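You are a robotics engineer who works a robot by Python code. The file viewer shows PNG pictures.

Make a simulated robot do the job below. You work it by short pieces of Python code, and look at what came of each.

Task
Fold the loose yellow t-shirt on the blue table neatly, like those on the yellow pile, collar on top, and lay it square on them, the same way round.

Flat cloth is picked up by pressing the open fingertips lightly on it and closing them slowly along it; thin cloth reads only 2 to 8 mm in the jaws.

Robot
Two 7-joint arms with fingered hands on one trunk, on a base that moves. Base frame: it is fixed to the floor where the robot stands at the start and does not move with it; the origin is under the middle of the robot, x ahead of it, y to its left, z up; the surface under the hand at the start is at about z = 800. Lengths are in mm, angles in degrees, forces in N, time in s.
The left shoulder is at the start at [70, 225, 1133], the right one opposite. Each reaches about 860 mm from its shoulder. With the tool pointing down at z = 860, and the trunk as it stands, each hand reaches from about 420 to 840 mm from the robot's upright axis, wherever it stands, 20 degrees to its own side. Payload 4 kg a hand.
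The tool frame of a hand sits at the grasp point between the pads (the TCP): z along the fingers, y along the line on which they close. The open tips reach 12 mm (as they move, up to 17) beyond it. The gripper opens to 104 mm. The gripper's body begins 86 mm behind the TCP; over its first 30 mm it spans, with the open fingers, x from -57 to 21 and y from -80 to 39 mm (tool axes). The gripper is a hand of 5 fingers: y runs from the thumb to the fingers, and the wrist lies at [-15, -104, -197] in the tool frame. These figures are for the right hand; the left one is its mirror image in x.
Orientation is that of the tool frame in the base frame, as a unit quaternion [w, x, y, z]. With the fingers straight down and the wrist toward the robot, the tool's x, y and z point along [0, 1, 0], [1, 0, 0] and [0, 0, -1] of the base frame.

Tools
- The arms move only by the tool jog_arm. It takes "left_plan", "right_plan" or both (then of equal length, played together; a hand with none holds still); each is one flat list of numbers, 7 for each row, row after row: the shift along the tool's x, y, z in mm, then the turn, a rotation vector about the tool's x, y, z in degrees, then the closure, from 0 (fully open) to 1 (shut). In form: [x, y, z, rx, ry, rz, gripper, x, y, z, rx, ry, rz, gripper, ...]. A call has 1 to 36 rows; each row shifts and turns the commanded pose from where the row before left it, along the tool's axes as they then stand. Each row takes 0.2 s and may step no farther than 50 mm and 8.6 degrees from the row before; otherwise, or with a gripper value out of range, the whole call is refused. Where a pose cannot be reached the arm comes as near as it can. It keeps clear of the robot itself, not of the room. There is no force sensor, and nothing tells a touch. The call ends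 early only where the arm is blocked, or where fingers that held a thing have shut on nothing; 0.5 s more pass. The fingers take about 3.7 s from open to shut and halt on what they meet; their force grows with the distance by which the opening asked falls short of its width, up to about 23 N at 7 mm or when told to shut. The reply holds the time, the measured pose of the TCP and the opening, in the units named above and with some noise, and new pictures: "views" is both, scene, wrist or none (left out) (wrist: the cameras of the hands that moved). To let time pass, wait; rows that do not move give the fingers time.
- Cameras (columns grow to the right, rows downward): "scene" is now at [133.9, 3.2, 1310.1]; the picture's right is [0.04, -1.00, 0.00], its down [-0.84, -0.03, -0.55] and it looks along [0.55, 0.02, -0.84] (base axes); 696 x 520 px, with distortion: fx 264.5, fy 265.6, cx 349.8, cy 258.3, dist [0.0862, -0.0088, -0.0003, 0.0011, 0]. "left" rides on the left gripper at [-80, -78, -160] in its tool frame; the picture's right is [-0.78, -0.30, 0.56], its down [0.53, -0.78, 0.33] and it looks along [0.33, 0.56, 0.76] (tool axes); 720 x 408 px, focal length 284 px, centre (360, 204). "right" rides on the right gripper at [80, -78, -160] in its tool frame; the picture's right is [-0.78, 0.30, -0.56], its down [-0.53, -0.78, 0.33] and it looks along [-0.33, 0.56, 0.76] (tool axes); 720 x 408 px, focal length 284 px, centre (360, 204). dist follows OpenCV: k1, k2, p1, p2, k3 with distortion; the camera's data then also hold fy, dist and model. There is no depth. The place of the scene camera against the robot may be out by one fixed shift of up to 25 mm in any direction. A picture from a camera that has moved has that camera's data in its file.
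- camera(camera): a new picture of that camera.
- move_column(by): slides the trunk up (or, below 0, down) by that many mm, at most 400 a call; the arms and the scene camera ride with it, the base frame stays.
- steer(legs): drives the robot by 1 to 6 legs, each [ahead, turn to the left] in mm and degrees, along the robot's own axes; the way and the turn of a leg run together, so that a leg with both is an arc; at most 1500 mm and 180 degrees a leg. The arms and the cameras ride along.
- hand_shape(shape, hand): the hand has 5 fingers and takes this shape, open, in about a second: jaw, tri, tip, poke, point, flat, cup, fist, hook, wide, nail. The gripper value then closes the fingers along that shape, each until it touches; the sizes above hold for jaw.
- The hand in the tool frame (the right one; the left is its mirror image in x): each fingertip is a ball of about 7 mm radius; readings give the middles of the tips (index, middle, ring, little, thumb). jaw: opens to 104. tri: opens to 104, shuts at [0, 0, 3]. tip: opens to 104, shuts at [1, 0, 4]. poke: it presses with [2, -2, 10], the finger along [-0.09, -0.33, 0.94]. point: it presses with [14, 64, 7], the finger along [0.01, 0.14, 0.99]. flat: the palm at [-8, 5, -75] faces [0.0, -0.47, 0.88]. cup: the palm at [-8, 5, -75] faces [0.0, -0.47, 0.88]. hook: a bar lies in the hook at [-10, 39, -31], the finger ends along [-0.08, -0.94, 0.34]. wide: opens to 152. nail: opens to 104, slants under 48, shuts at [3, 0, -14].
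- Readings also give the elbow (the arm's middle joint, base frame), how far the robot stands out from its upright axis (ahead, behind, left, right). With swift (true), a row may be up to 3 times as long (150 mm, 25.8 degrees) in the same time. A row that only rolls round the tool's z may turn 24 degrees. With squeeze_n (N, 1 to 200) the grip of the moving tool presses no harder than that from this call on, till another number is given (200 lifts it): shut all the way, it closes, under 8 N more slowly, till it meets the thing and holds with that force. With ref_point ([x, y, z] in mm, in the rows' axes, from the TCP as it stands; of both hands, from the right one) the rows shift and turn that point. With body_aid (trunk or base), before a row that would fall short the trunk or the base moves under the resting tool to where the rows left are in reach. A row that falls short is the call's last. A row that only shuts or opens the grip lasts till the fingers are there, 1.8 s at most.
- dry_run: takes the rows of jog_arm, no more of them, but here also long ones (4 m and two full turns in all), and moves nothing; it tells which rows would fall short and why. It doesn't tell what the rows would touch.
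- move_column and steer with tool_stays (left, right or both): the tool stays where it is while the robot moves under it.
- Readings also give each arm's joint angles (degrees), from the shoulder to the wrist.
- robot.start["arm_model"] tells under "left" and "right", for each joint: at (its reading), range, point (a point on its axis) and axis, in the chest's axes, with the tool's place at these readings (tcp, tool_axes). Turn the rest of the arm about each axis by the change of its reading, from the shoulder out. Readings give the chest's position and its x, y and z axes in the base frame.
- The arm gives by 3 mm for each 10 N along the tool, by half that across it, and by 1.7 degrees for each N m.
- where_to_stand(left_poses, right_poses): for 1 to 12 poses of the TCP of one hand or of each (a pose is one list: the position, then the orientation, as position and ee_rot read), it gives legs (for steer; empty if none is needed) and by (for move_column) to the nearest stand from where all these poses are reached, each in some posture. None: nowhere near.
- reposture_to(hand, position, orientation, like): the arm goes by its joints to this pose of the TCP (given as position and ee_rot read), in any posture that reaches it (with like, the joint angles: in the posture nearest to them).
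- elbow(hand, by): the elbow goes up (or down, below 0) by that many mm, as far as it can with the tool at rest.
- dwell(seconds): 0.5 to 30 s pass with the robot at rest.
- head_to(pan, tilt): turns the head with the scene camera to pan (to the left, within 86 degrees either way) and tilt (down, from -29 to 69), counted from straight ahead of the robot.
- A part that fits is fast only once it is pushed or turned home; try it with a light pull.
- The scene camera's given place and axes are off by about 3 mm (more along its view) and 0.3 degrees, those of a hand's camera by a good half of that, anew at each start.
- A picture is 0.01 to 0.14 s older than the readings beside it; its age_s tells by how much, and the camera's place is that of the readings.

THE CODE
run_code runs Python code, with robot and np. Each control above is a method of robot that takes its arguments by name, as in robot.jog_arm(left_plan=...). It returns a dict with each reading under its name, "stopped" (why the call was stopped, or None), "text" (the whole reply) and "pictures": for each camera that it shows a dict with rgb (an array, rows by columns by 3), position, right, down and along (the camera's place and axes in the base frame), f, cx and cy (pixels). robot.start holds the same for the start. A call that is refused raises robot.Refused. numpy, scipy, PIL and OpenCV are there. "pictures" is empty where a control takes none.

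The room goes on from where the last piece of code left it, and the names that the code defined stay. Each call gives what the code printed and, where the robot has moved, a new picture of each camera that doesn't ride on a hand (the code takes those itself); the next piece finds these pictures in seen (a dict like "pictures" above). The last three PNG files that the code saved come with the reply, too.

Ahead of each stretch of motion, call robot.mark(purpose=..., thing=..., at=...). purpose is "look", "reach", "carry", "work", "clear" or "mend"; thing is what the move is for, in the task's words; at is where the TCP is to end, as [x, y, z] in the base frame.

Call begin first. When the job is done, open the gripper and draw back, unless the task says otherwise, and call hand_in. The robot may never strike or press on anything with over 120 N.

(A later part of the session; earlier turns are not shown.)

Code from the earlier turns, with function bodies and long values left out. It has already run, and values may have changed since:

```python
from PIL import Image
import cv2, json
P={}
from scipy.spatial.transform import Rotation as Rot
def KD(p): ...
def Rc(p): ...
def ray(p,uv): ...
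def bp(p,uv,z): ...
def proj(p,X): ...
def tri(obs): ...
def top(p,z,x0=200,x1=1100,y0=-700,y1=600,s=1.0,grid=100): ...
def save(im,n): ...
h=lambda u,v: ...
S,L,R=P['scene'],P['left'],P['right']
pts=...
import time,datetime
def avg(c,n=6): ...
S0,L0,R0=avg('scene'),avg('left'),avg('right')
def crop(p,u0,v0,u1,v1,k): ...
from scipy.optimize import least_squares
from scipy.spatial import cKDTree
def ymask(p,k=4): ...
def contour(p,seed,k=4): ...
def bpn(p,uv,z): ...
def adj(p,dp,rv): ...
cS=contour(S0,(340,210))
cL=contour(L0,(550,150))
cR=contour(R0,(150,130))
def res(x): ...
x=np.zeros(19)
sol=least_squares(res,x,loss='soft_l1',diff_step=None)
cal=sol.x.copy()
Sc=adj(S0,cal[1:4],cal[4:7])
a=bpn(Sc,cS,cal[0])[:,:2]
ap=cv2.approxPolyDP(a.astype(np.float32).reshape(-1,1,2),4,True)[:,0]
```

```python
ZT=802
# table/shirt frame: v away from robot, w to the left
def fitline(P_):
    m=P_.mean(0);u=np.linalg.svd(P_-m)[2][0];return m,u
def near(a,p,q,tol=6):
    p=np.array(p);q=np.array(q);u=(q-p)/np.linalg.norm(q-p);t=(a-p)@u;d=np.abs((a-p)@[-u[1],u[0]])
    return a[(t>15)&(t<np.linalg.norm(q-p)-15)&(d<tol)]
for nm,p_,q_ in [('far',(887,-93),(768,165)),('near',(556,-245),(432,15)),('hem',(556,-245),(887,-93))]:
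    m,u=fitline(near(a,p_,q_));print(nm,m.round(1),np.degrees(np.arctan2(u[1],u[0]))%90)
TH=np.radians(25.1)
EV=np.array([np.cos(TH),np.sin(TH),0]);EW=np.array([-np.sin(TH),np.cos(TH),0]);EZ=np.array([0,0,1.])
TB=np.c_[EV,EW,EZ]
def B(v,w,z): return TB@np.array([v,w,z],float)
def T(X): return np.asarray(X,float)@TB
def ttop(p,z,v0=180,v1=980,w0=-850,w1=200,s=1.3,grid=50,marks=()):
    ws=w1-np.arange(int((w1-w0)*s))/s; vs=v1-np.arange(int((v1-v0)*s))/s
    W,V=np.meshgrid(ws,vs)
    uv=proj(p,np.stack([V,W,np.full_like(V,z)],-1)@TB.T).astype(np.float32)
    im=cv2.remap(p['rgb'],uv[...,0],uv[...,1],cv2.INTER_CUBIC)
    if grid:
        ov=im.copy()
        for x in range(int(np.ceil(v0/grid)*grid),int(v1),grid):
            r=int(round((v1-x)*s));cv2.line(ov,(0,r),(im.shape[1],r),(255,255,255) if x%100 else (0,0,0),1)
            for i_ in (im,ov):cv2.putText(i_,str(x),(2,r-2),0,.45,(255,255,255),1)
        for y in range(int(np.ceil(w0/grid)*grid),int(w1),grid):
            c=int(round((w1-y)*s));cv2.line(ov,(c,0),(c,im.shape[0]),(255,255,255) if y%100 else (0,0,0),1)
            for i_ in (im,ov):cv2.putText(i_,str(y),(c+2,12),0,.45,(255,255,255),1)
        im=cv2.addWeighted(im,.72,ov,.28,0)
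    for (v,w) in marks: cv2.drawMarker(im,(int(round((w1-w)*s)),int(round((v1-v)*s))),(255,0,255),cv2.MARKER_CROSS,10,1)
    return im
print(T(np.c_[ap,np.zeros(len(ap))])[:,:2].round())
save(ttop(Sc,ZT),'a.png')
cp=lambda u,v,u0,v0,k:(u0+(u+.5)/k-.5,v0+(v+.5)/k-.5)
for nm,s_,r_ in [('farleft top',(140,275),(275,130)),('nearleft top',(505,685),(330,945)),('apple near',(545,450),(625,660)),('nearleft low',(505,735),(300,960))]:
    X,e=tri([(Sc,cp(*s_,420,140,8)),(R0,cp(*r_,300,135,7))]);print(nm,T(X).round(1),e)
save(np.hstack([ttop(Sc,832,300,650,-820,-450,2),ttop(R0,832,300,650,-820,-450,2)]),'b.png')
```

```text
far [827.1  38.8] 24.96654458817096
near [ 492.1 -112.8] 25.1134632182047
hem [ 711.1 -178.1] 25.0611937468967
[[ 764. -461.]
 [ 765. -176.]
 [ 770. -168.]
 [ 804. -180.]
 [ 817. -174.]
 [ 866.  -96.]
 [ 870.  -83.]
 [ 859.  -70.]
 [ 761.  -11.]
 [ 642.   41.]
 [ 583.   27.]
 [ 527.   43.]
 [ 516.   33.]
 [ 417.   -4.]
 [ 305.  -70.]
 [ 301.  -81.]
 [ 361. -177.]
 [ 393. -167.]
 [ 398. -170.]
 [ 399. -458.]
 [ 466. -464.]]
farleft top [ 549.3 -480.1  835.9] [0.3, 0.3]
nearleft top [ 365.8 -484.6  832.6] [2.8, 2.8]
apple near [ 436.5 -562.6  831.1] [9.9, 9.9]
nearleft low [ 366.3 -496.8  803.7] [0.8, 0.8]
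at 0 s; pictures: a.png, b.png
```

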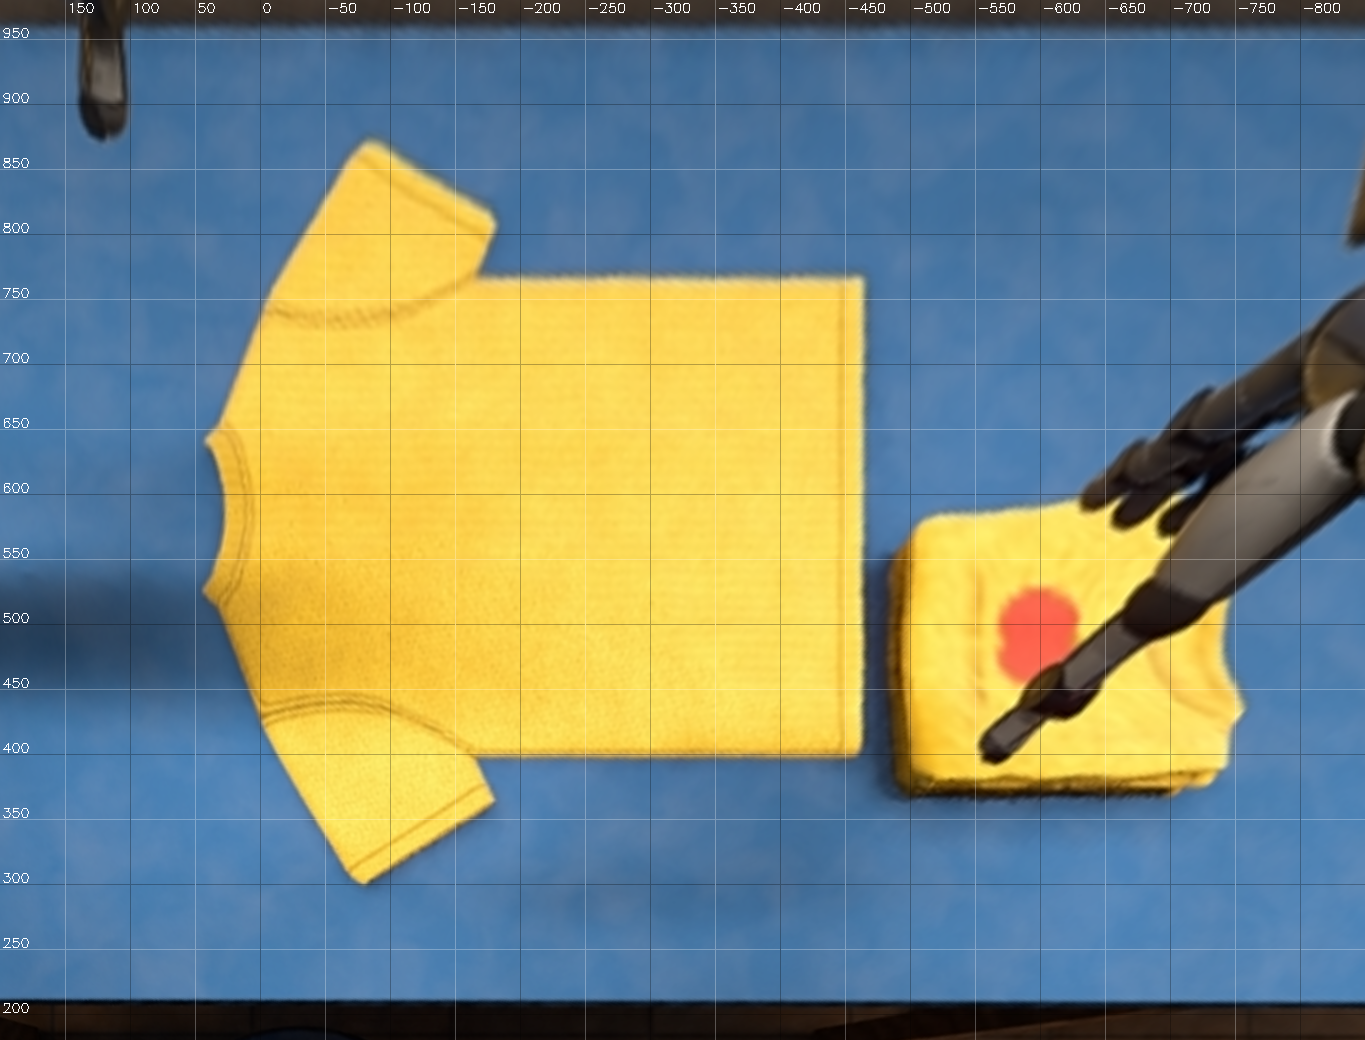

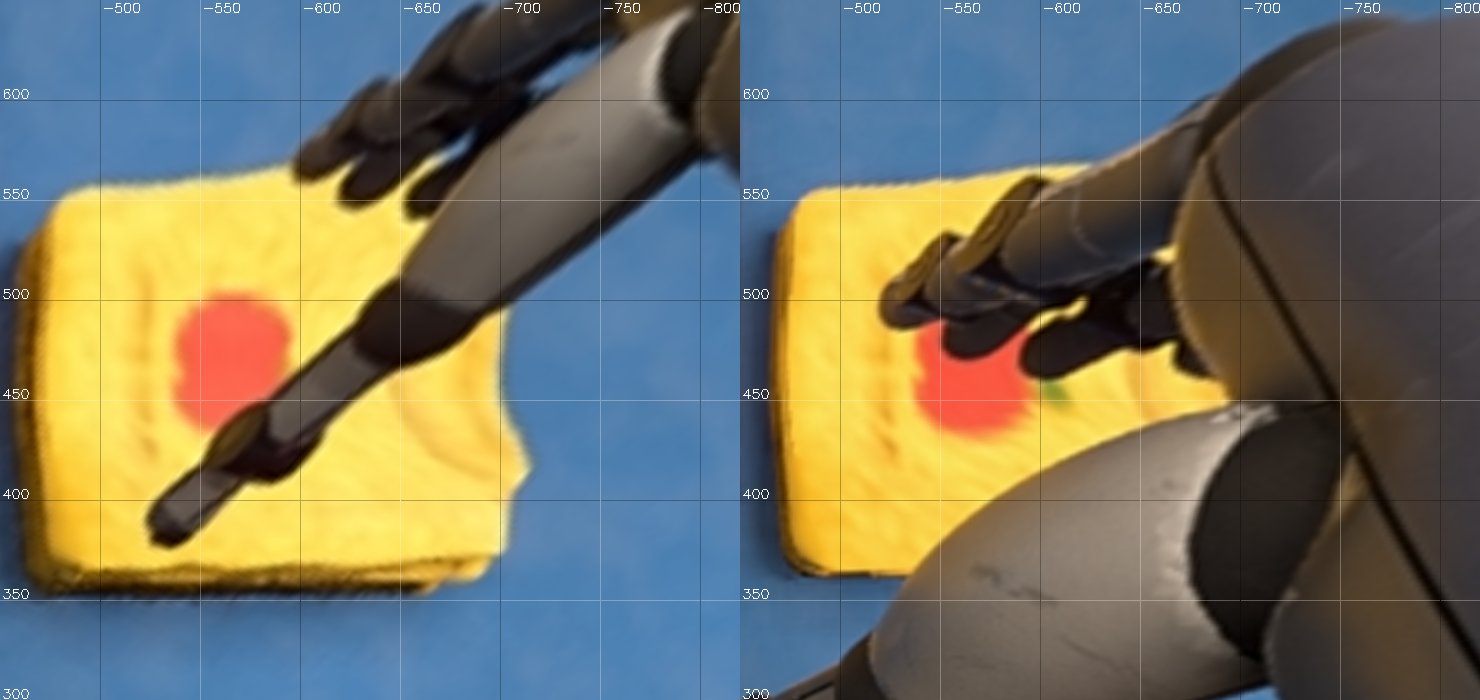

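```python
AM=robot.start['arm_model']
def fk(side,q,full=False):
    m=AM[side];Rr=np.eye(3);t=np.zeros(3);pts=[];axs=[]
    for i in range(7):
        p=np.array(m['point'][i]);ax=np.array(m['axis'][i]);ax=ax/np.linalg.norm(ax)
        pts.append(Rr@p+t);axs.append(Rr@ax)
        Ri=Rot.from_rotvec(ax*np.radians(q[i]-m['at'][i])).as_matrix()
        t=t+Rr@(p-Ri@p);Rr=Rr@Ri
    pos=Rr@np.array(m['tcp'])+t;M=Rr@np.array(m['tool_axes']).T
    return (pos,M,np.array(pts),np.array(axs)) if full else (pos,M)
def ik(side,pos,M,q0=None,it=120):
    rg=np.array(AM[side]['range']);q=np.array(AM[side]['at'] if q0 is None else q0,float);mid=rg.mean(1);hw=(rg[:,1]-rg[:,0])/2
    for k in range(it):
        p,Mm,pts,axs=fk(side,q,True)
        e=np.r_[pos-p,200*Rot.from_matrix(M@Mm.T).as_rotvec()]
        J=np.vstack([np.cross(axs,p-pts).T,200*axs.T])
        Ji=J.T@np.linalg.inv(J@J.T+100*np.eye(6))
        u=(q-mid)/hw
        dq=Ji@e+(np.eye(7)-Ji@J)@(-0.15*u**5)*(k<it-15)
        dq*=min(1,.25/np.abs(dq).max())
        q=np.clip(q+np.degrees(dq),rg[:,0]+2,rg[:,1]-2)
    return q,np.linalg.norm(e),np.min(np.minimum(q-rg[:,0],rg[:,1]-q)),pts
R_DOWN=np.array([[0,1,0],[1,0,0],[0,0,-1.]]).T
def Rz(d): return Rot.from_euler('z',d,degrees=True).as_matrix()
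def ori(yaw=0,tilt=0,roll=0):
    # table frame. yaw: direction of tool y from +v; tilt>0: fingers lean toward tool y (wrist goes back and down); roll about tool y
    return Rz(yaw)@R_DOWN@Rot.from_euler('x',-tilt,degrees=True).as_matrix()@Rot.from_euler('y',roll,degrees=True).as_matrix()
print(ori(0,30)[:,2])
def test(stand,poses):
    v,w,hd,zc=stand;Rb=Rz(hd);out=[]
    for nm,side,p,o in poses:
        q,e,mg,pts=ik(side,Rb.T@(np.array(p)-[v,w,zc]),Rb.T@ori(*o),it=60)
        out.append(f"{nm}:{'OK' if e<2 else 'X%d'%e}/{mg:.0f}")
    return ' '.join(out)
sideP=[('Ln0','left',(330,-100,815),(0,0)),('Ln1','left',(640,-100,830),(0,-25)),('Rn0','right',(420,-440,815),(0,0)),('Rn1','right',(550,-440,830),(0,-30)),
('Lf0','left',(835,-100,815),(0,0)),('Lf1','left',(525,-100,835),(0,35)),('Rf0','right',(745,-440,815),(0,0)),('Rf1','right',(615,-440,835),(0,35))]
for st in [(0,0,-25,1133),(0,0,-15,1133),(0,-270,0,1133),(0,-270,0,1200),(0,-330,0,1133),(0,-330,0,1200),(0,-330,10,1200),(0,-330,0,1260)]:
    print(st,test(st,sideP))
print('leg foot',T(bp(Sc,h(1040,632),0)), T(bp(Sc,h(1225,525),760)),T(bp(Sc,h(385,935),0)))
print('base front',T(bp(Sc,h(700,785),250)),T(bp(Sc,h(700,785),300)))
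```

```text
[ 0.5        0.        -0.8660254]
(0, 0, -25, 1133) Ln0:OK/7 Ln1:OK/34 Rn0:OK/41 Rn1:OK/21 Lf0:OK/13 Lf1:OK/12 Rf0:X82/16 Rf1:OK/58
(0, 0, -15, 1133) Ln0:OK/10 Ln1:OK/34 Rn0:OK/33 Rn1:OK/34 Lf0:X36/16 Lf1:OK/15 Rf0:X40/16 Rf1:OK/60
(0, -270, 0, 1133) Ln0:X72/2 Ln1:OK/37 Rn0:OK/8 Rn1:OK/32 Lf0:X33/16 Lf1:OK/18 Rf0:OK/44 Rf1:OK/34
(0, -270, 0, 1200) Ln0:OK/2 Ln1:OK/42 Rn0:OK/15 Rn1:OK/36 Lf0:X55/16 Lf1:OK/27 Rf0:OK/41 Rf1:OK/43
(0, -330, 0, 1133) Ln0:X85/2 Ln1:OK/38 Rn0:OK/11 Rn1:OK/32 Lf0:X33/16 Lf1:OK/17 Rf0:OK/37 Rf1:OK/36
(0, -330, 0, 1200) Ln0:X3/2 Ln1:OK/44 Rn0:OK/18 Rn1:OK/35 Lf0:X54/16 Lf1:OK/27 Rf0:OK/34 Rf1:OK/45
(0, -330, 10, 1200) Ln0:OK/7 Ln1:OK/33 Rn0:OK/11 Rn1:OK/36 Lf0:X97/16 Lf1:OK/33 Rf0:OK/52 Rf1:OK/37
(0, -330, 0, 1260) Ln0:OK/11 Ln1:OK/48 Rn0:OK/26 Rn1:OK/39 Lf0:X64/15 Lf1:OK/37 Rf0:OK/26 Rf1:OK/52
leg foot [  258.19429142 -1025.30538057     0.        ] [ 205.66317067 -730.25216054  760.        ] [278.54396961 518.30653826   0.        ]
base front [ 236.16011039 -102.29220848  250.        ] [ 230.76319277 -100.27024355  300.        ]
at 0 s; pictures: none, as the robot has not moved
```

```python
sideP=[('Ln0','left',(340,-110,815),(0,0)),('Ln1','left',(630,-110,830),(0,-25)),('Rn0','right',(420,-440,815),(0,0)),('Rn1','right',(550,-440,830),(0,-30)),
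('Lf0','left',(822,-110,815),(0,0)),('Lf1','left',(535,-110,835),(0,35)),('Rf0','right',(745,-440,815),(0,0)),('Rf1','right',(615,-440,835),(0,35))]
def endP(vl,vr,yl=-90,yr=90):
    o=[]
    for s,v,y in(('left',vl,yl),('right',vr,yr)):
        n=s[0].upper()
        o+=[(n+'h0',s,(v,0,820),(y,0)),(n+'hm',s,(v,-215,1030),(y,0)),(n+'h1',s,(v,-440,835),(y,0)),(n+'c0',s,(v,-235,820),(y,0)),(n+'cm',s,(v-120,-690,1100),(y,0)),(n+'c1',s,(v-120,-690,855),(y,0)),(n+'c2',s,(v-120,-500,855),(y,0))]
    return o
for st in [(20,-260,0,1230),(20,-330,0,1260),(20,-260,-10,1260),(0,-200,-10,1230),(0,-200,-25,1230)]:
    print(st);print('  ',test(st,sideP));print('  Lfar ',test(st,endP(660,505)));print('  Lnear',test(st,endP(505,660)))
```

```text
(20, -260, 0, 1230)
   Ln0:OK/6 Ln1:OK/44 Rn0:OK/16 Rn1:OK/38 Lf0:X28/18 Lf1:OK/31 Rf0:OK/44 Rf1:OK/43
  Lfar  Lh0:OK/17 Lhm:OK/35 Lh1:X60/8 Lc0:OK/27 Lcm:X338/2 Lc1:X382/2 Lc2:OK/6 Rh0:OK/4 Rhm:OK/45 Rh1:OK/53 Rc0:OK/46 Rcm:OK/21 Rc1:OK/38 Rc2:OK/29
  Lnear Lh0:OK/53 Lhm:OK/43 Lh1:OK/22 Lc0:OK/53 Lcm:X211/2 Lc1:X251/2 Lc2:OK/17 Rh0:X135/2 Rhm:OK/27 Rh1:OK/34 Rc0:OK/14 Rcm:OK/13 Rc1:OK/30 Rc2:OK/46
(20, -330, 0, 1260)
   Ln0:OK/10 Ln1:OK/48 Rn0:OK/23 Rn1:OK/39 Lf0:X50/14 Lf1:OK/35 Rf0:OK/33 Rf1:OK/51
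  Lfar  Lh0:X22/2 Lhm:OK/34 Lh1:X27/2 Lc0:OK/22 Lcm:X155/2 Lc1:X295/2 Lc2:OK/19 Rh0:X169/2 Rhm:OK/35 Rh1:OK/56 Rc0:OK/34 Rcm:OK/33 Rc1:OK/44 Rc2:OK/29
  Lnear Lh0:OK/49 Lhm:OK/41 Lh1:OK/32 Lc0:OK/58 Lcm:X72/2 Lc1:X108/2 Lc2:OK/29 Rh0:X220/2 Rhm:OK/13 Rh1:OK/28 Rc0:X27/2 Rcm:OK/21 Rc1:OK/38 Rc2:OK/52
(20, -260, -10, 1260)
   Ln0:OK/7 Ln1:OK/47 Rn0:OK/26 Rn1:OK/40 Lf0:OK/7 Lf1:OK/31 Rf0:OK/5 Rf1:OK/51
  Lfar  Lh0:OK/36 Lhm:OK/40 Lh1:X16/15 Lc0:OK/44 Lcm:X182/2 Lc1:X156/2 Lc2:OK/22 Rh0:X121/2 Rhm:OK/32 Rh1:OK/50 Rc0:OK/30 Rcm:OK/20 Rc1:OK/41 Rc2:OK/39
  Lnear Lh0:OK/51 Lhm:OK/34 Lh1:OK/35 Lc0:OK/51 Lcm:X92/2 Lc1:X151/2 Lc2:OK/29 Rh0:X242/2 Rhm:X37/3 Rh1:X21/16 Rc0:X44/2 Rcm:OK/14 Rc1:OK/27 Rc2:OK/43
(0, -200, -10, 1230)
   Ln0:OK/7 Ln1:OK/43 Rn0:OK/25 Rn1:OK/39 Lf0:X17/16 Lf1:OK/31 Rf0:X30/9 Rf1:OK/55
  Lfar  Lh0:OK/39 Lhm:OK/38 Lh1:X50/10 Lc0:OK/34 Lcm:X234/2 Lc1:X266/2 Lc2:OK/6 Rh0:X56/2 Rhm:OK/38 Rh1:OK/44 Rc0:OK/37 Rcm:OK/11 Rc1:OK/31 Rc2:OK/45
  Lnear Lh0:OK/52 Lhm:OK/41 Lh1:OK/24 Lc0:OK/55 Lcm:X239/2 Lc1:X246/2 Lc2:OK/18 Rh0:X182/2 Rhm:X12/2 Rh1:X34/16 Rc0:X39/2 Rcm:X4/2 Rc1:X16/16 Rc2:OK/36
(0, -200, -25, 1230)
   Ln0:X8/2 Ln1:OK/46 Rn0:OK/36 Rn1:OK/20 Lf0:OK/44 Lf1:OK/23 Rf0:X59/10 Rf1:OK/38
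  Lfar  Lh0:OK/49 Lhm:OK/42 Lh1:OK/22 Lc0:OK/58 Lcm:X100/6 Lc1:X71/2 Lc2:OK/35 Rh0:X222/2 Rhm:OK/16 Rh1:OK/33 Rc0:OK/14 Rcm:OK/11 Rc1:OK/25 Rc2:OK/40
  Lnear Lh0:OK/38 Lhm:OK/28 Lh1:OK/47 Lc0:OK/42 Lcm:X11/2 Lc1:X78/2 Lc2:OK/37 Rh0:X405/5 Rhm:X154/6 Rh1:X77/4 Rc0:X132/2 Rcm:X39/7 Rc1:X54/2 Rc2:OK/19
at 0 s; pictures: none, as the robot has not moved
```

```python
nearP=[('Ln0','left',(345,-108,815),(0,0)),('Ln0y','left',(345,-108,815),(25,0)),('Lnm','left',(490,-108,930),(0,-15)),('Ln1','left',(620,-108,830),(0,-35)),('Rn0','right',(425,-445,815),(0,0)),('Rn1','right',(540,-445,830),(0,-35))]
farP=[('Lf0','left',(822,-108,815),(0,0)),('Lf0y','left',(822,-108,815),(-25,0)),('Lf1','left',(545,-108,835),(0,40)),('Rf0','right',(740,-445,815),(0,0)),('Rf1','right',(625,-445,835),(0,40))]
for w in (-220,-280):
  for hd in (0,-8):
    for zc in (1080,1133,1200,1260):
        st=(5,w,hd,zc);print(st,test(st,nearP),'|',test(st,farP))
```

```text
(5, -220, 0, 1080) Ln0:X61/2 Ln0y:X19/2 Lnm:OK/30 Ln1:OK/27 Rn0:OK/4 Rn1:OK/27 | Lf0:X12/16 Lf0y:X23/16 Lf1:OK/17 Rf0:OK/52 Rf1:OK/29
(5, -220, 0, 1133) Ln0:X28/2 Ln0y:OK/3 Lnm:OK/29 Ln1:OK/31 Rn0:OK/7 Rn1:OK/30 | Lf0:X21/16 Lf0y:X33/16 Lf1:OK/24 Rf0:OK/52 Rf1:OK/35
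(5, -220, 0, 1200) Ln0:OK/6 Ln0y:X2/2 Lnm:OK/30 Ln1:OK/35 Rn0:OK/14 Rn1:OK/35 | Lf0:X38/17 Lf0y:X54/16 Lf1:OK/33 Rf0:OK/48 Rf1:OK/44
(5, -220, 0, 1260) Ln0:OK/15 Ln0y:OK/9 Lnm:OK/33 Ln1:OK/32 Rn0:OK/23 Rn1:OK/39 | Lf0:X58/16 Lf0y:X85/2 Lf1:OK/44 Rf0:OK/39 Rf1:OK/55
(5, -220, -8, 1080) Ln0:X107/2 Ln0y:X57/2 Lnm:OK/23 Ln1:OK/28 Rn0:OK/10 Rn1:OK/28 | Lf0:OK/33 Lf0y:OK/23 Lf1:OK/12 Rf0:OK/38 Rf1:OK/36
(5, -220, -8, 1133) Ln0:X68/2 Ln0y:X26/2 Lnm:OK/22 Ln1:OK/31 Rn0:OK/13 Rn1:OK/30 | Lf0:OK/27 Lf0y:OK/7 Lf1:OK/18 Rf0:OK/37 Rf1:OK/42
(5, -220, -8, 1200) Ln0:OK/2 Ln0y:X14/2 Lnm:OK/23 Ln1:OK/36 Rn0:OK/20 Rn1:OK/34 | Lf0:X4/2 Lf0y:X19/16 Lf1:OK/28 Rf0:OK/32 Rf1:OK/51
(5, -220, -8, 1260) Ln0:OK/12 Ln0y:OK/8 Lnm:OK/26 Ln1:OK/41 Rn0:OK/28 Rn1:OK/38 | Lf0:X31/2 Lf0y:X45/2 Lf1:OK/39 Rf0:OK/5 Rf1:OK/54
(5, -280, 0, 1080) Ln0:X98/2 Ln0y:X62/2 Lnm:OK/28 Ln1:OK/28 Rn0:OK/4 Rn1:OK/28 | Lf0:X18/9 Lf0y:X21/16 Lf1:OK/15 Rf0:OK/47 Rf1:OK/30
(5, -280, 0, 1133) Ln0:X60/2 Ln0y:X30/2 Lnm:OK/27 Ln1:OK/31 Rn0:OK/8 Rn1:OK/30 | Lf0:X15/16 Lf0y:X30/16 Lf1:OK/21 Rf0:OK/46 Rf1:OK/36
(5, -280, 0, 1200) Ln0:OK/3 Ln0y:OK/6 Lnm:OK/27 Ln1:OK/36 Rn0:OK/15 Rn1:OK/34 | Lf0:X33/17 Lf0y:X50/16 Lf1:OK/31 Rf0:OK/42 Rf1:OK/45
(5, -280, 0, 1260) Ln0:OK/13 Ln0y:OK/15 Lnm:OK/30 Ln1:OK/40 Rn0:OK/23 Rn1:OK/38 | Lf0:X48/16 Lf0y:X78/16 Lf1:OK/42 Rf0:OK/37 Rf1:OK/55
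(5, -280, -8, 1080) Ln0:X159/2 Ln0y:X105/2 Lnm:OK/21 Ln1:OK/28 Rn0:OK/11 Rn1:OK/28 | Lf0:OK/37 Lf0y:OK/25 Lf1:OK/9 Rf0:OK/32 Rf1:OK/37
(5, -280, -8, 1133) Ln0:X108/2 Ln0y:X66/2 Lnm:OK/20 Ln1:OK/31 Rn0:OK/14 Rn1:OK/30 | Lf0:OK/31 Lf0y:OK/12 Lf1:OK/16 Rf0:OK/31 Rf1:OK/42
(5, -280, -8, 1200) Ln0:X22/2 Ln0y:X3/2 Lnm:OK/21 Ln1:OK/36 Rn0:OK/21 Rn1:OK/34 | Lf0:OK/9 Lf0y:X17/16 Lf1:OK/26 Rf0:OK/26 Rf1:OK/52
(5, -280, -8, 1260) Ln0:OK/9 Ln0y:OK/11 Lnm:OK/24 Ln1:OK/41 Rn0:OK/29 Rn1:OK/38 | Lf0:X24/2 Lf0y:X42/2 Lf1:OK/37 Rf0:X2/5 Rf1:OK/48
at 0 s; pictures: none, as the robot has not moved
```

```python
from scipy.spatial.transform import Slerp
def rd(n=1):
    rs=[robot.camera(camera='scene') for i in range(n)];return rs
r=robot.camera(camera='scene');print(r['text'][:1500])
def q2m(q): return Rot.from_quat([q[1],q[2],q[3],q[0]]).as_matrix()
def m2q(M): q=Rot.from_matrix(M).as_quat();return [q[3],q[0],q[1],q[2]]
def meas(r,s): return T(r[s+'_position']),TB.T@q2m(r[s+'_ee_rot'])
CMD={s:[*meas(robot.start,s),0.0] for s in('left','right')}
def Rw(d): return Rot.from_euler('y',d,degrees=True).as_matrix()   # about +w: >0 makes fingers point toward the robot
def Rv(d): return Rot.from_euler('x',d,degrees=True).as_matrix()   # about +v: >0 makes fingers point to the left
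def rows(start,path):
    p,M=start[0],start[1];out=[]
    for (p2,M2,c) in path:
        d=M.T@(np.array(p2)-p);rv=Rot.from_matrix(M.T@M2).as_rotvec(degrees=True)
        out+=[*d,*rv,float(np.clip(c,0,1))];p,M=np.array(p2,float),M2
    return [float(x) for x in out]
def ease(n,a=0.5):
    t=np.arange(1,n+1)/n;return (1-a)*t+a*(3*t*t-2*t**3)
def bez(pts,t):
    pts=[np.array(p,float) for p in pts]
    while len(pts)>1: pts=[(1-t)*a+t*b for a,b in zip(pts[:-1],pts[1:])]
    return pts[0]
def seg(start,ctrl,M2,c2,n,a=0.5,rt=(0,1),ct=(0,1)):
    p,M,c=start;sl=Slerp([0,1],Rot.from_matrix([M,M2]));o=[]
    tt=np.linspace(0,1,200);pp=np.array([bez([p]+list(ctrl),t) for t in tt]);ss=np.r_[0,np.cumsum(np.linalg.norm(np.diff(pp,axis=0),axis=1))]+tt*1e-6
    f=lambda t,r:float(np.clip((t-r[0])/(r[1]-r[0]),0,1))
    for i,t in enumerate(ease(n,a)):
        u=np.interp(t*ss[-1],ss,tt);lin=(i+1)/n
        o.append((bez([p]+list(ctrl),u),sl(f(t,rt)).as_matrix(),c+(c2-c)*f(lin,ct)))
    return o
def plans(L=None,R=None):
    k={}
    if L is not None:k['left_plan']=rows(CMD['left'],L)
    if R is not None:k['right_plan']=rows(CMD['right'],R)
    return k
def dry(L=None,R=None):
    k=plans(L,R)
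    for n,v in k.items():
        a_=np.array(v).reshape(-1,7);print(n,len(a_),'max step',np.linalg.norm(a_[:,:3],axis=1).max().round(1),np.linalg.norm(a_[:,3:6],axis=1).max().round(1))
    print(robot.dry_run(**k)['text'])
def rep(r,sides=('left','right')):
    print('t',r['t'],'stopped',r['stopped'])
    for s in sides:
        p,M=meas(r,s);c=CMD[s]
        print(s,'at',p.round(1),'err',(p-c[0]).round(1),'rot err',Rot.from_matrix(M@c[1].T).as_rotvec(degrees=True).round(1),'w',r[s+'_gripper_width'],'q',np.round(r[s+'_joint angles']))
        tp=np.array(r[s+'_fingertips']);print('   tips',tp[[0,1,2,4]].tolist(),'z',(tp@M.T+p)[:,2].round(1))
LOG=[]
def go(L=None,R=None,**kw):
    global last
    r=robot.jog_arm(**plans(L,R),**kw);last=r;LOG.append(r)
    if L is not None:CMD['left']=list(L[-1])
    if R is not None:CMD['right']=list(R[-1])
    rep(r,[s for s,x in(('left',L),('right',R)) if x is not None])
    if r['stopped']:print(r['text'])
    return r
C0=1-33/104
gL=np.array([337,-92.]);gR=np.array([425,-425.]);oL=ori(5);oR=ori(18)
Lp=seg(CMD['left'],[(*gL,950),(*gL,838)],oL,C0,14)
Rp=seg(CMD['right'],[(*gR,950),(*gR,838)],oR,C0,14)
dry(Lp+[((*gL+[14,0],814),oL,1),((485,-92,930),Rw(20)@oL,1),((610,-92,830),Rw(45)@oL,1)],Rp+[((*gR+[14,0],814),oR,1),((485,-425,870),Rw(20)@oR,1),((540,-425,830),Rw(45)@oR,1)])
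```

```text
taken
left_plan 17 max step 177.2 25.0
right_plan 17 max step 72.5 25.0
right hand would fall short: row 17 (row 17: the arm is stretched; short by 25.0 mm and 9.0 degrees; no clear posture reaches the last pose from here; it does with the base 100.0 mm ahead and 0.0 to the left; it does with the tool turned by [3.0, -28.0, 10.0] degrees about the base axes; with body_aid the robot looks for a place from which the rows are in reach)
left fingertips at the last pose, as now bent (base frame): [[627.0, 192.0, 787.0], [619.0, 207.0, 786.0], [614.0, 223.0, 790.0], [617.0, 241.0, 806.0], [554.0, 153.0, 870.0]]
right fingertips at the last pose, as now bent (base frame): [[691.0, -119.0, 790.0], [701.0, -132.0, 785.0], [714.0, -144.0, 784.0], [734.0, -151.0, 796.0], [640.0, -190.0, 868.0]]
at 0 s; pictures: scene
```

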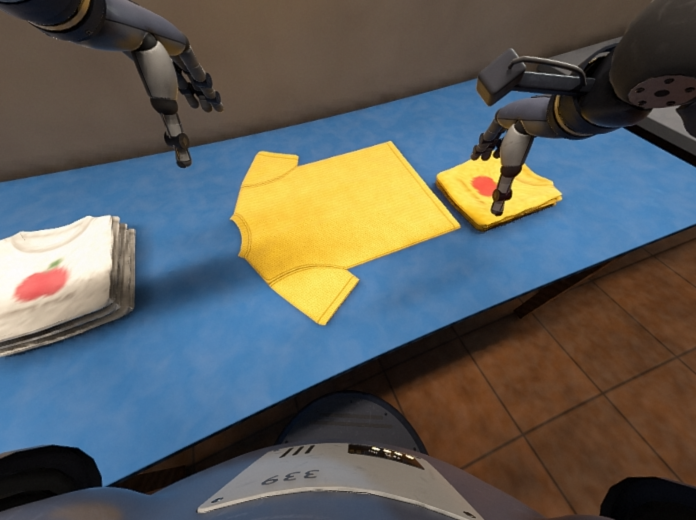

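```python
d=robot.dry_run(**plans(Lp+[((*gL+[14,0],814),oL,1),((485,-92,930),Rw(15)@oL,1),((615,-92,830),Rw(38)@oL,1)],Rp+[((*gR+[14,0],814),oR,1),((485,-425,870),Rw(15)@oR,1),((545,-425,830),Rw(30)@oR,1)]))
print(d['text'])
if 'short' not in d['text'].split('fingertips')[0] or 'no row' in d['text'].lower():
    robot.mark(purpose='reach',thing='near sleeve and hem corner of the loose yellow t-shirt',at=B(*gR,838).tolist())
    r=go(Lp,Rp,views='wrist')
    for s in('left','right'): save(cv2.resize(r['pictures'][s]['rgb'],None,fx=2,fy=2,interpolation=cv2.INTER_CUBIC),s+'.png')
```

```text
right hand would fall short: row 17 (row 17: the arm is stretched; short by 4.0 mm and 1.0 degrees; the last pose is in reach with the trunk moved by -50.0 mm; with body_aid the robot looks for a place from which the rows are in reach)
left fingertips at the last pose, as now bent (base frame): [[636.0, 196.0, 792.0], [628.0, 211.0, 791.0], [622.0, 227.0, 795.0], [624.0, 244.0, 812.0], [555.0, 153.0, 865.0]]
right fingertips at the last pose, as now bent (base frame): [[704.0, -113.0, 801.0], [715.0, -125.0, 797.0], [728.0, -137.0, 798.0], [745.0, -146.0, 813.0], [636.0, -191.0, 857.0]]
at 0 s; pictures: scene
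```

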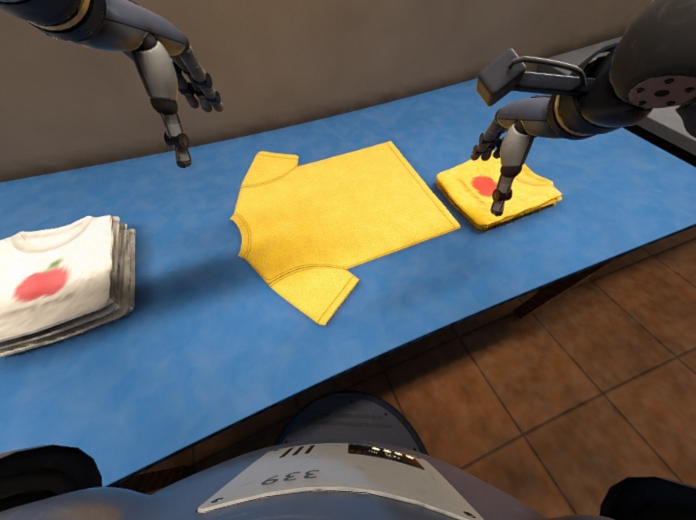

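```python
def wr(r,k=2):
    for s in('left','right'):
        if s in r['pictures']: save(cv2.resize(r['pictures'][s]['rgb'],None,fx=k,fy=k,interpolation=cv2.INTER_CUBIC),s+'.png')
robot.mark(purpose='reach',thing='near sleeve and hem corner of the loose yellow t-shirt',at=B(*gR,838).tolist())
r=go(Lp,Rp,views='wrist');wr(r)
print(r['text'])
```

```text
t 3.3 stopped None
left at [336.6 -91.6 837.1] err [-0.4  0.4 -0.9] rot err [ 0.3 -0.1 -0.4] w 31.4 q [  95.   10. -116.  134.   61. -103.  157.]
   tips [[-5.5, 20.0, 3.6], [10.4, 22.0, 3.1], [27.2, 24.8, 0.0], [0.1, -19.1, 1.7]] z [833.5 834.1 837.3 849.6 835.4]
right at [ 424.4 -425.2  837.9] err [-0.6 -0.2 -0.1] rot err [-0.  -0.  -0.2] w 30.5 q [ 59.  54. -65. 100.  73. -55.  -1.]
   tips [[6.0, 18.6, 2.9], [-11.3, 23.0, 2.9], [-27.0, 24.0, -0.8], [0.4, -15.3, 1.1]] z [835.  835.  838.7 850.2 836.8]
t: 3.3
left_position: [343.7, 59.8, 837.1]
left_ee_rot: [-0.002, 0.502, 0.865, 0.002]
left_gripper_width: 31.4
left_shape: jaw
left_fingertips: [[-5.5, 20.0, 3.6], [10.4, 22.0, 3.1], [27.2, 24.8, 0.0], [42.3, 39.5, -12.2], [0.1, -19.1, 1.7]]
left_joint angles: [94.8, 9.9, -116.0, 134.0, 60.8, -102.9, 156.6]
left_elbow: [398.0, 264.0, 1152.0]
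right_position: [564.7, -205.0, 837.9]
right_ee_rot: [0.0, 0.4, 0.917, 0.0]
right_gripper_width: 30.5
right_shape: jaw
right_fingertips: [[6.0, 18.6, 2.9], [-11.3, 23.0, 2.9], [-27.0, 24.0, -0.8], [-42.3, 26.2, -12.3], [0.4, -15.3, 1.1]]
right_joint angles: [58.8, 53.6, -65.1, 99.7, 72.9, -54.9, -1.3]
right_elbow: [254.0, -480.0, 1031.0]
left joints allow a turn about the tool's z of: [110.0, -20.0]
right joints allow a turn about the tool's z of: [170.0, -160.0]
trunk travel left (down, up): [-628.0, 312.0]
robot x, y, heading: [-1.9, -2.1, 0.1]
stands out: [630.0, 270.0, 340.0, 560.0]
chest position: [0.1, -0.0, 1132.5]
chest axes: [[1.0, 0.0, -0.0001], [0.0, 1.0, 0.0002], [0.0001, -0.0002, 1.0]]
head pan, tilt: [2.1, 56.9]
at 3 s; pictures: scene, left.png, right.png
```

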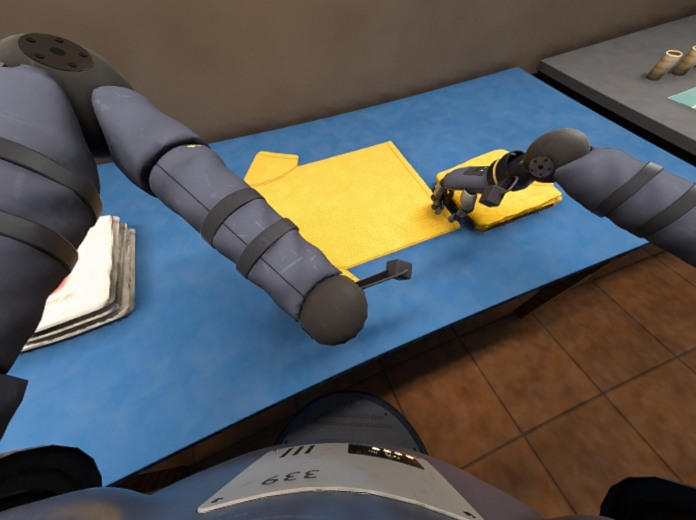

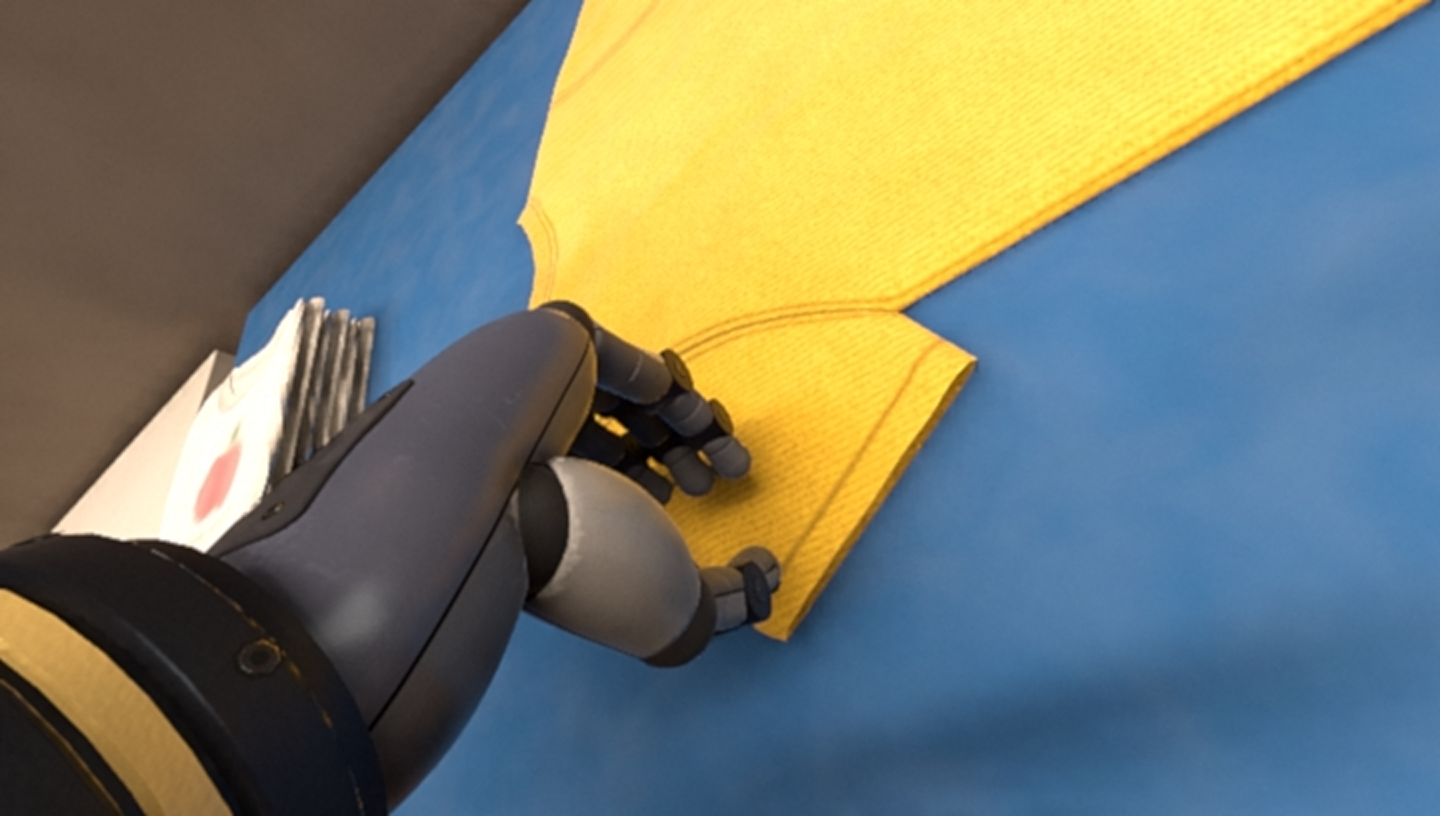

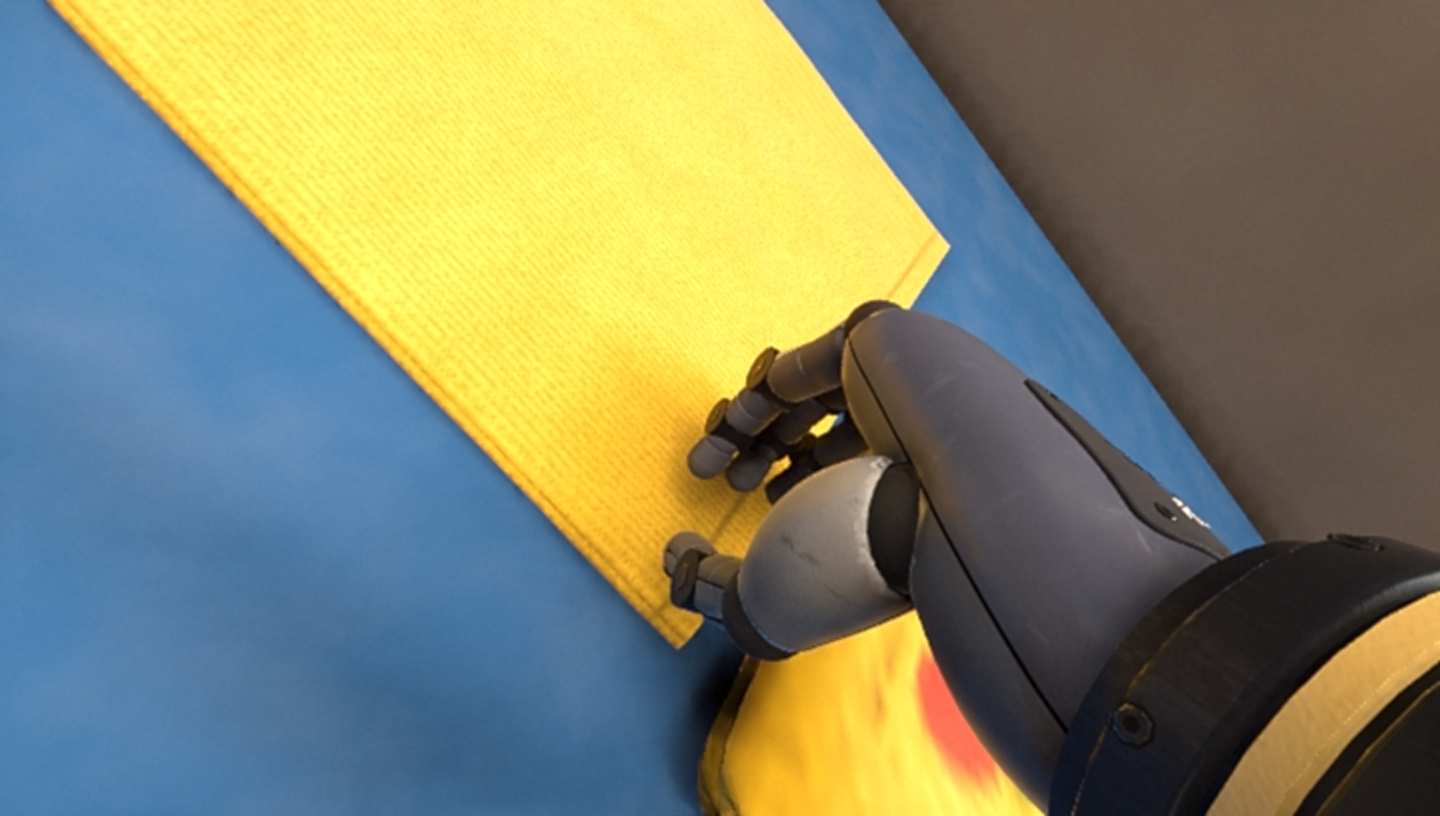

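```python
L1,R1=avg('left',4),avg('right',4)
save(crop(L1,340,140,500,330,6),'a.png');save(crop(R1,280,220,400,350,8),'b.png')
for nm,o in {'cuff lo':[(L1,h(977,359)),(L0,h(1377,525)),(R0,h(81,535))],'tip':[(L1,h(787,642)),(L0,h(1413,776))],'pit':[(L1,h(901,311)),(L0,h(1279,511)),(R0,h(63,458))],
 'hemnear':[(R1,h(678,650)),(R0,h(641,497))],'hemfar':[(R1,h(950,245)),(R0,h(638,124)),(L0,h(1003,34))],'colfar':[(L1,h(517,220)),(L0,h(782,536))]}.items():
    X,e=tri(o);print(nm,T(X).round(1),e)
S1=adj(avg('scene',4),cal[1:4],cal[4:7])
save(np.hstack([ttop(S1,836,300,650,-820,-450,2),ttop(R1,836,300,650,-820,-450,2)]),'c.png')
```

```text
cuff lo [ 361.7 -181.1  805.3] [0.6, 0.7, 0.4]
tip [299.1 -79.7 802. ] [0.6, 0.6]
pit [ 396.2 -166.5  802.8] [1.0, 1.4, 0.5]
hemnear [ 399.  -460.9  801. ] [1.3, 1.3]
hemfar [ 762.2 -458.7  807.4] [1.3, 1.4, 0.2]
colfar [641.1  41.4 805.4] [2.2, 2.2]
at 3 s; pictures: a.png, b.png, c.png
```

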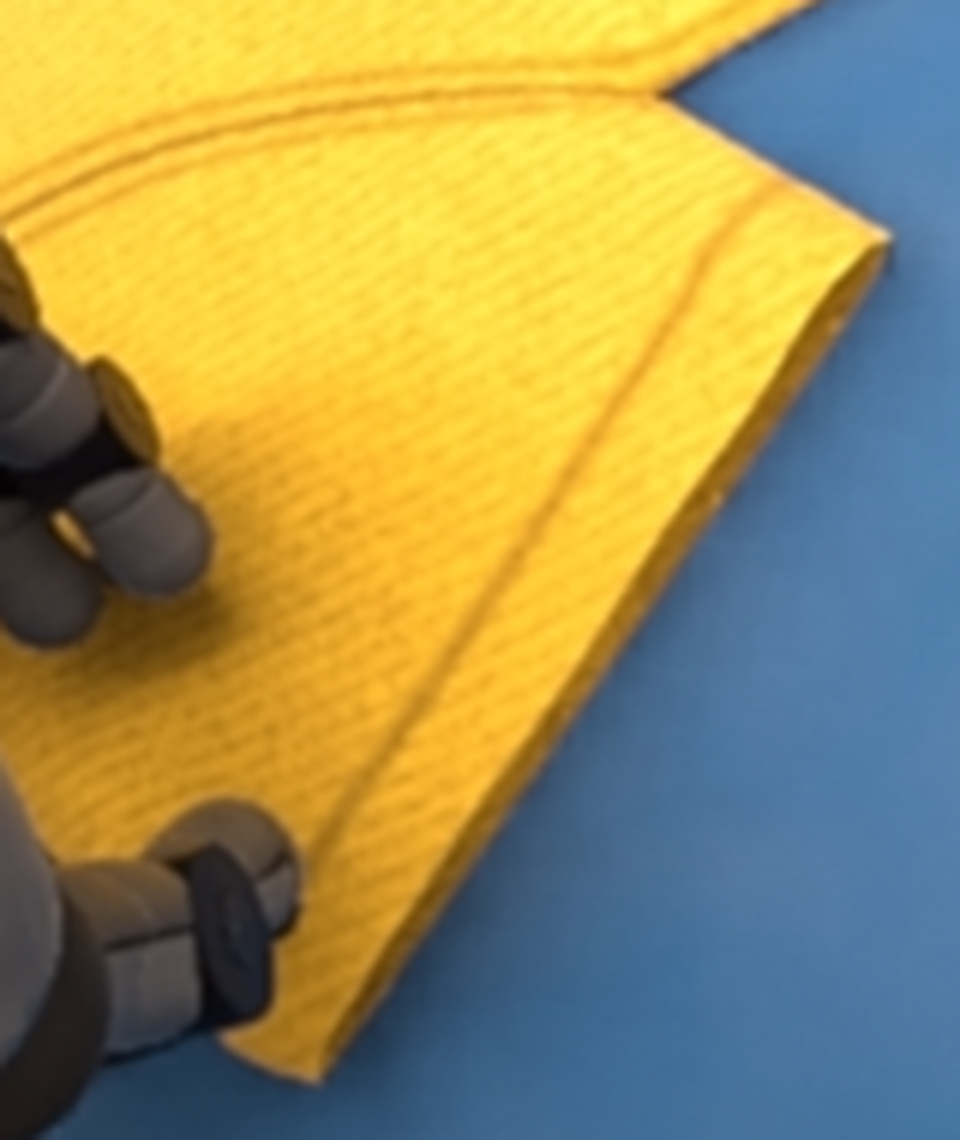

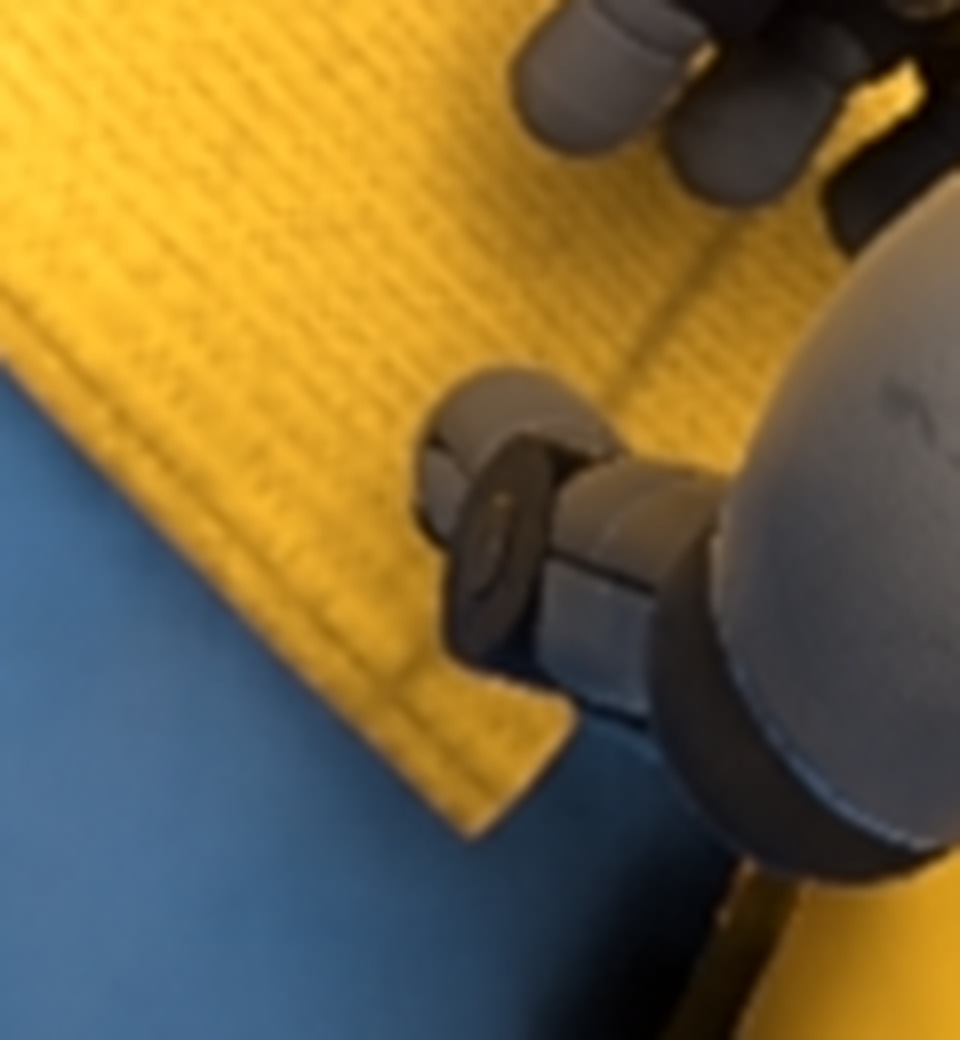

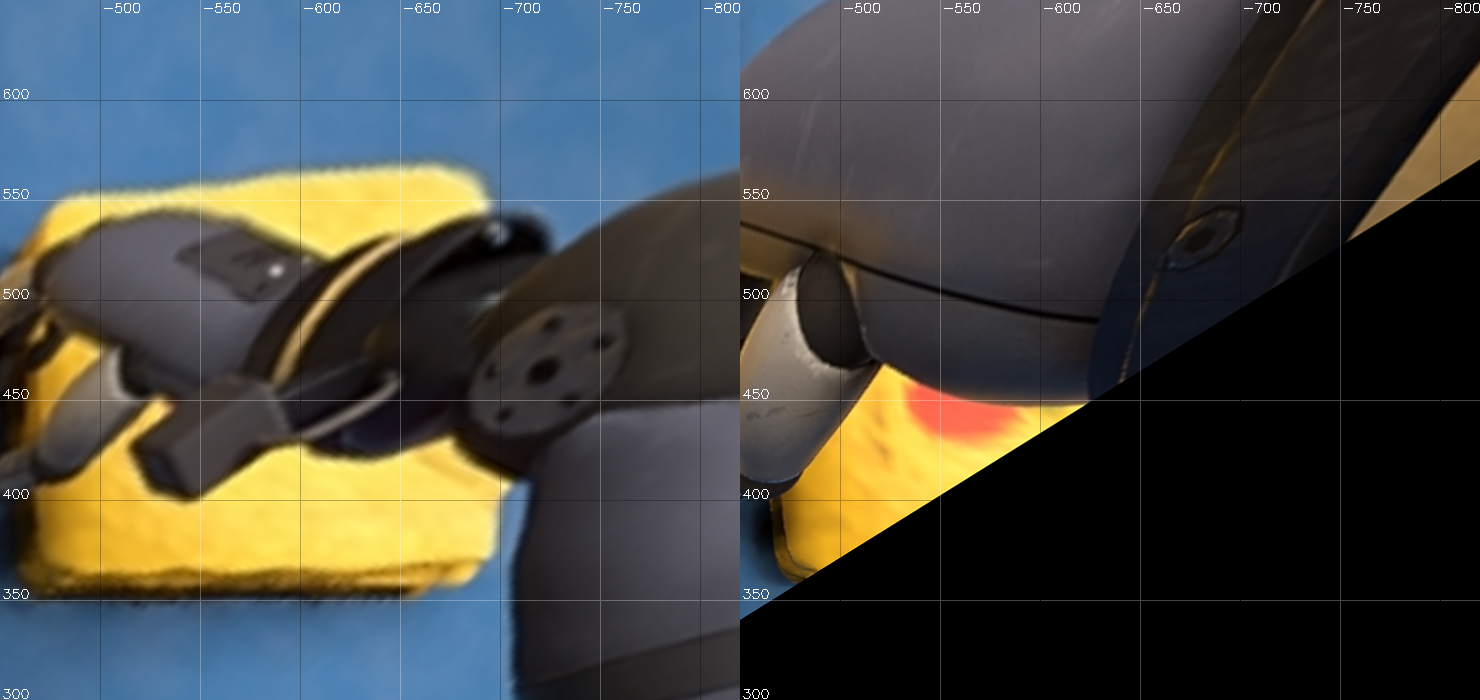

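```python
C0=1-42/104
gL=np.array([334,-92.]);gR=np.array([423,-425.])
robot.mark(purpose='reach',thing='near sleeve and hem corner of the loose yellow t-shirt',at=B(*gR,813).tolist())
r=go(seg(CMD['left'],[(*gL,813.5)],oL,C0,5,a=.8,ct=(0,.5)),seg(CMD['right'],[(*gR,813)],oR,C0,5,a=.8,ct=(0,.5)),views='wrist')
def zoom(r,n='z.png'):
    ims=[]
    for s in('left','right'):
        p=r['pictures'][s] if s in r.get('pictures',{}) else robot.camera(camera=s)['pictures'][s]
        ims.append(crop(p,270,130,490,370,3) if s=='left' else crop(p,230,130,450,370,3))
    save(np.hstack(ims),n)
zoom(r)
```

```text
t 4.7 stopped None
left at [334.  -92.1 813.5] err [-0.  -0.1  0. ] rot err [ 0.2 -0.1  0.2] w 41.4 q [  92.    9. -119.  132.   57. -102.  158.]
   tips [[-6.4, 28.0, 4.5], [10.6, 27.9, 4.1], [27.1, 29.0, -0.7], [0.0, -28.8, 2.9]] z [809.  809.5 814.4 824.8 810.5]
right at [ 423.3 -424.8  814. ] err [0.3 0.2 1. ] rot err [-0.  -0.2 -0.2] w 42.3 q [ 56.  53. -66.  98.  71. -52.  -2.]
   tips [[6.0, 27.8, 3.9], [-11.1, 28.8, 3.9], [-27.8, 28.6, 0.5], [0.3, -28.6, 3.0]] z [810.2 810.2 813.6 825.6 810.9]
at 5 s; pictures: scene, z.png
```

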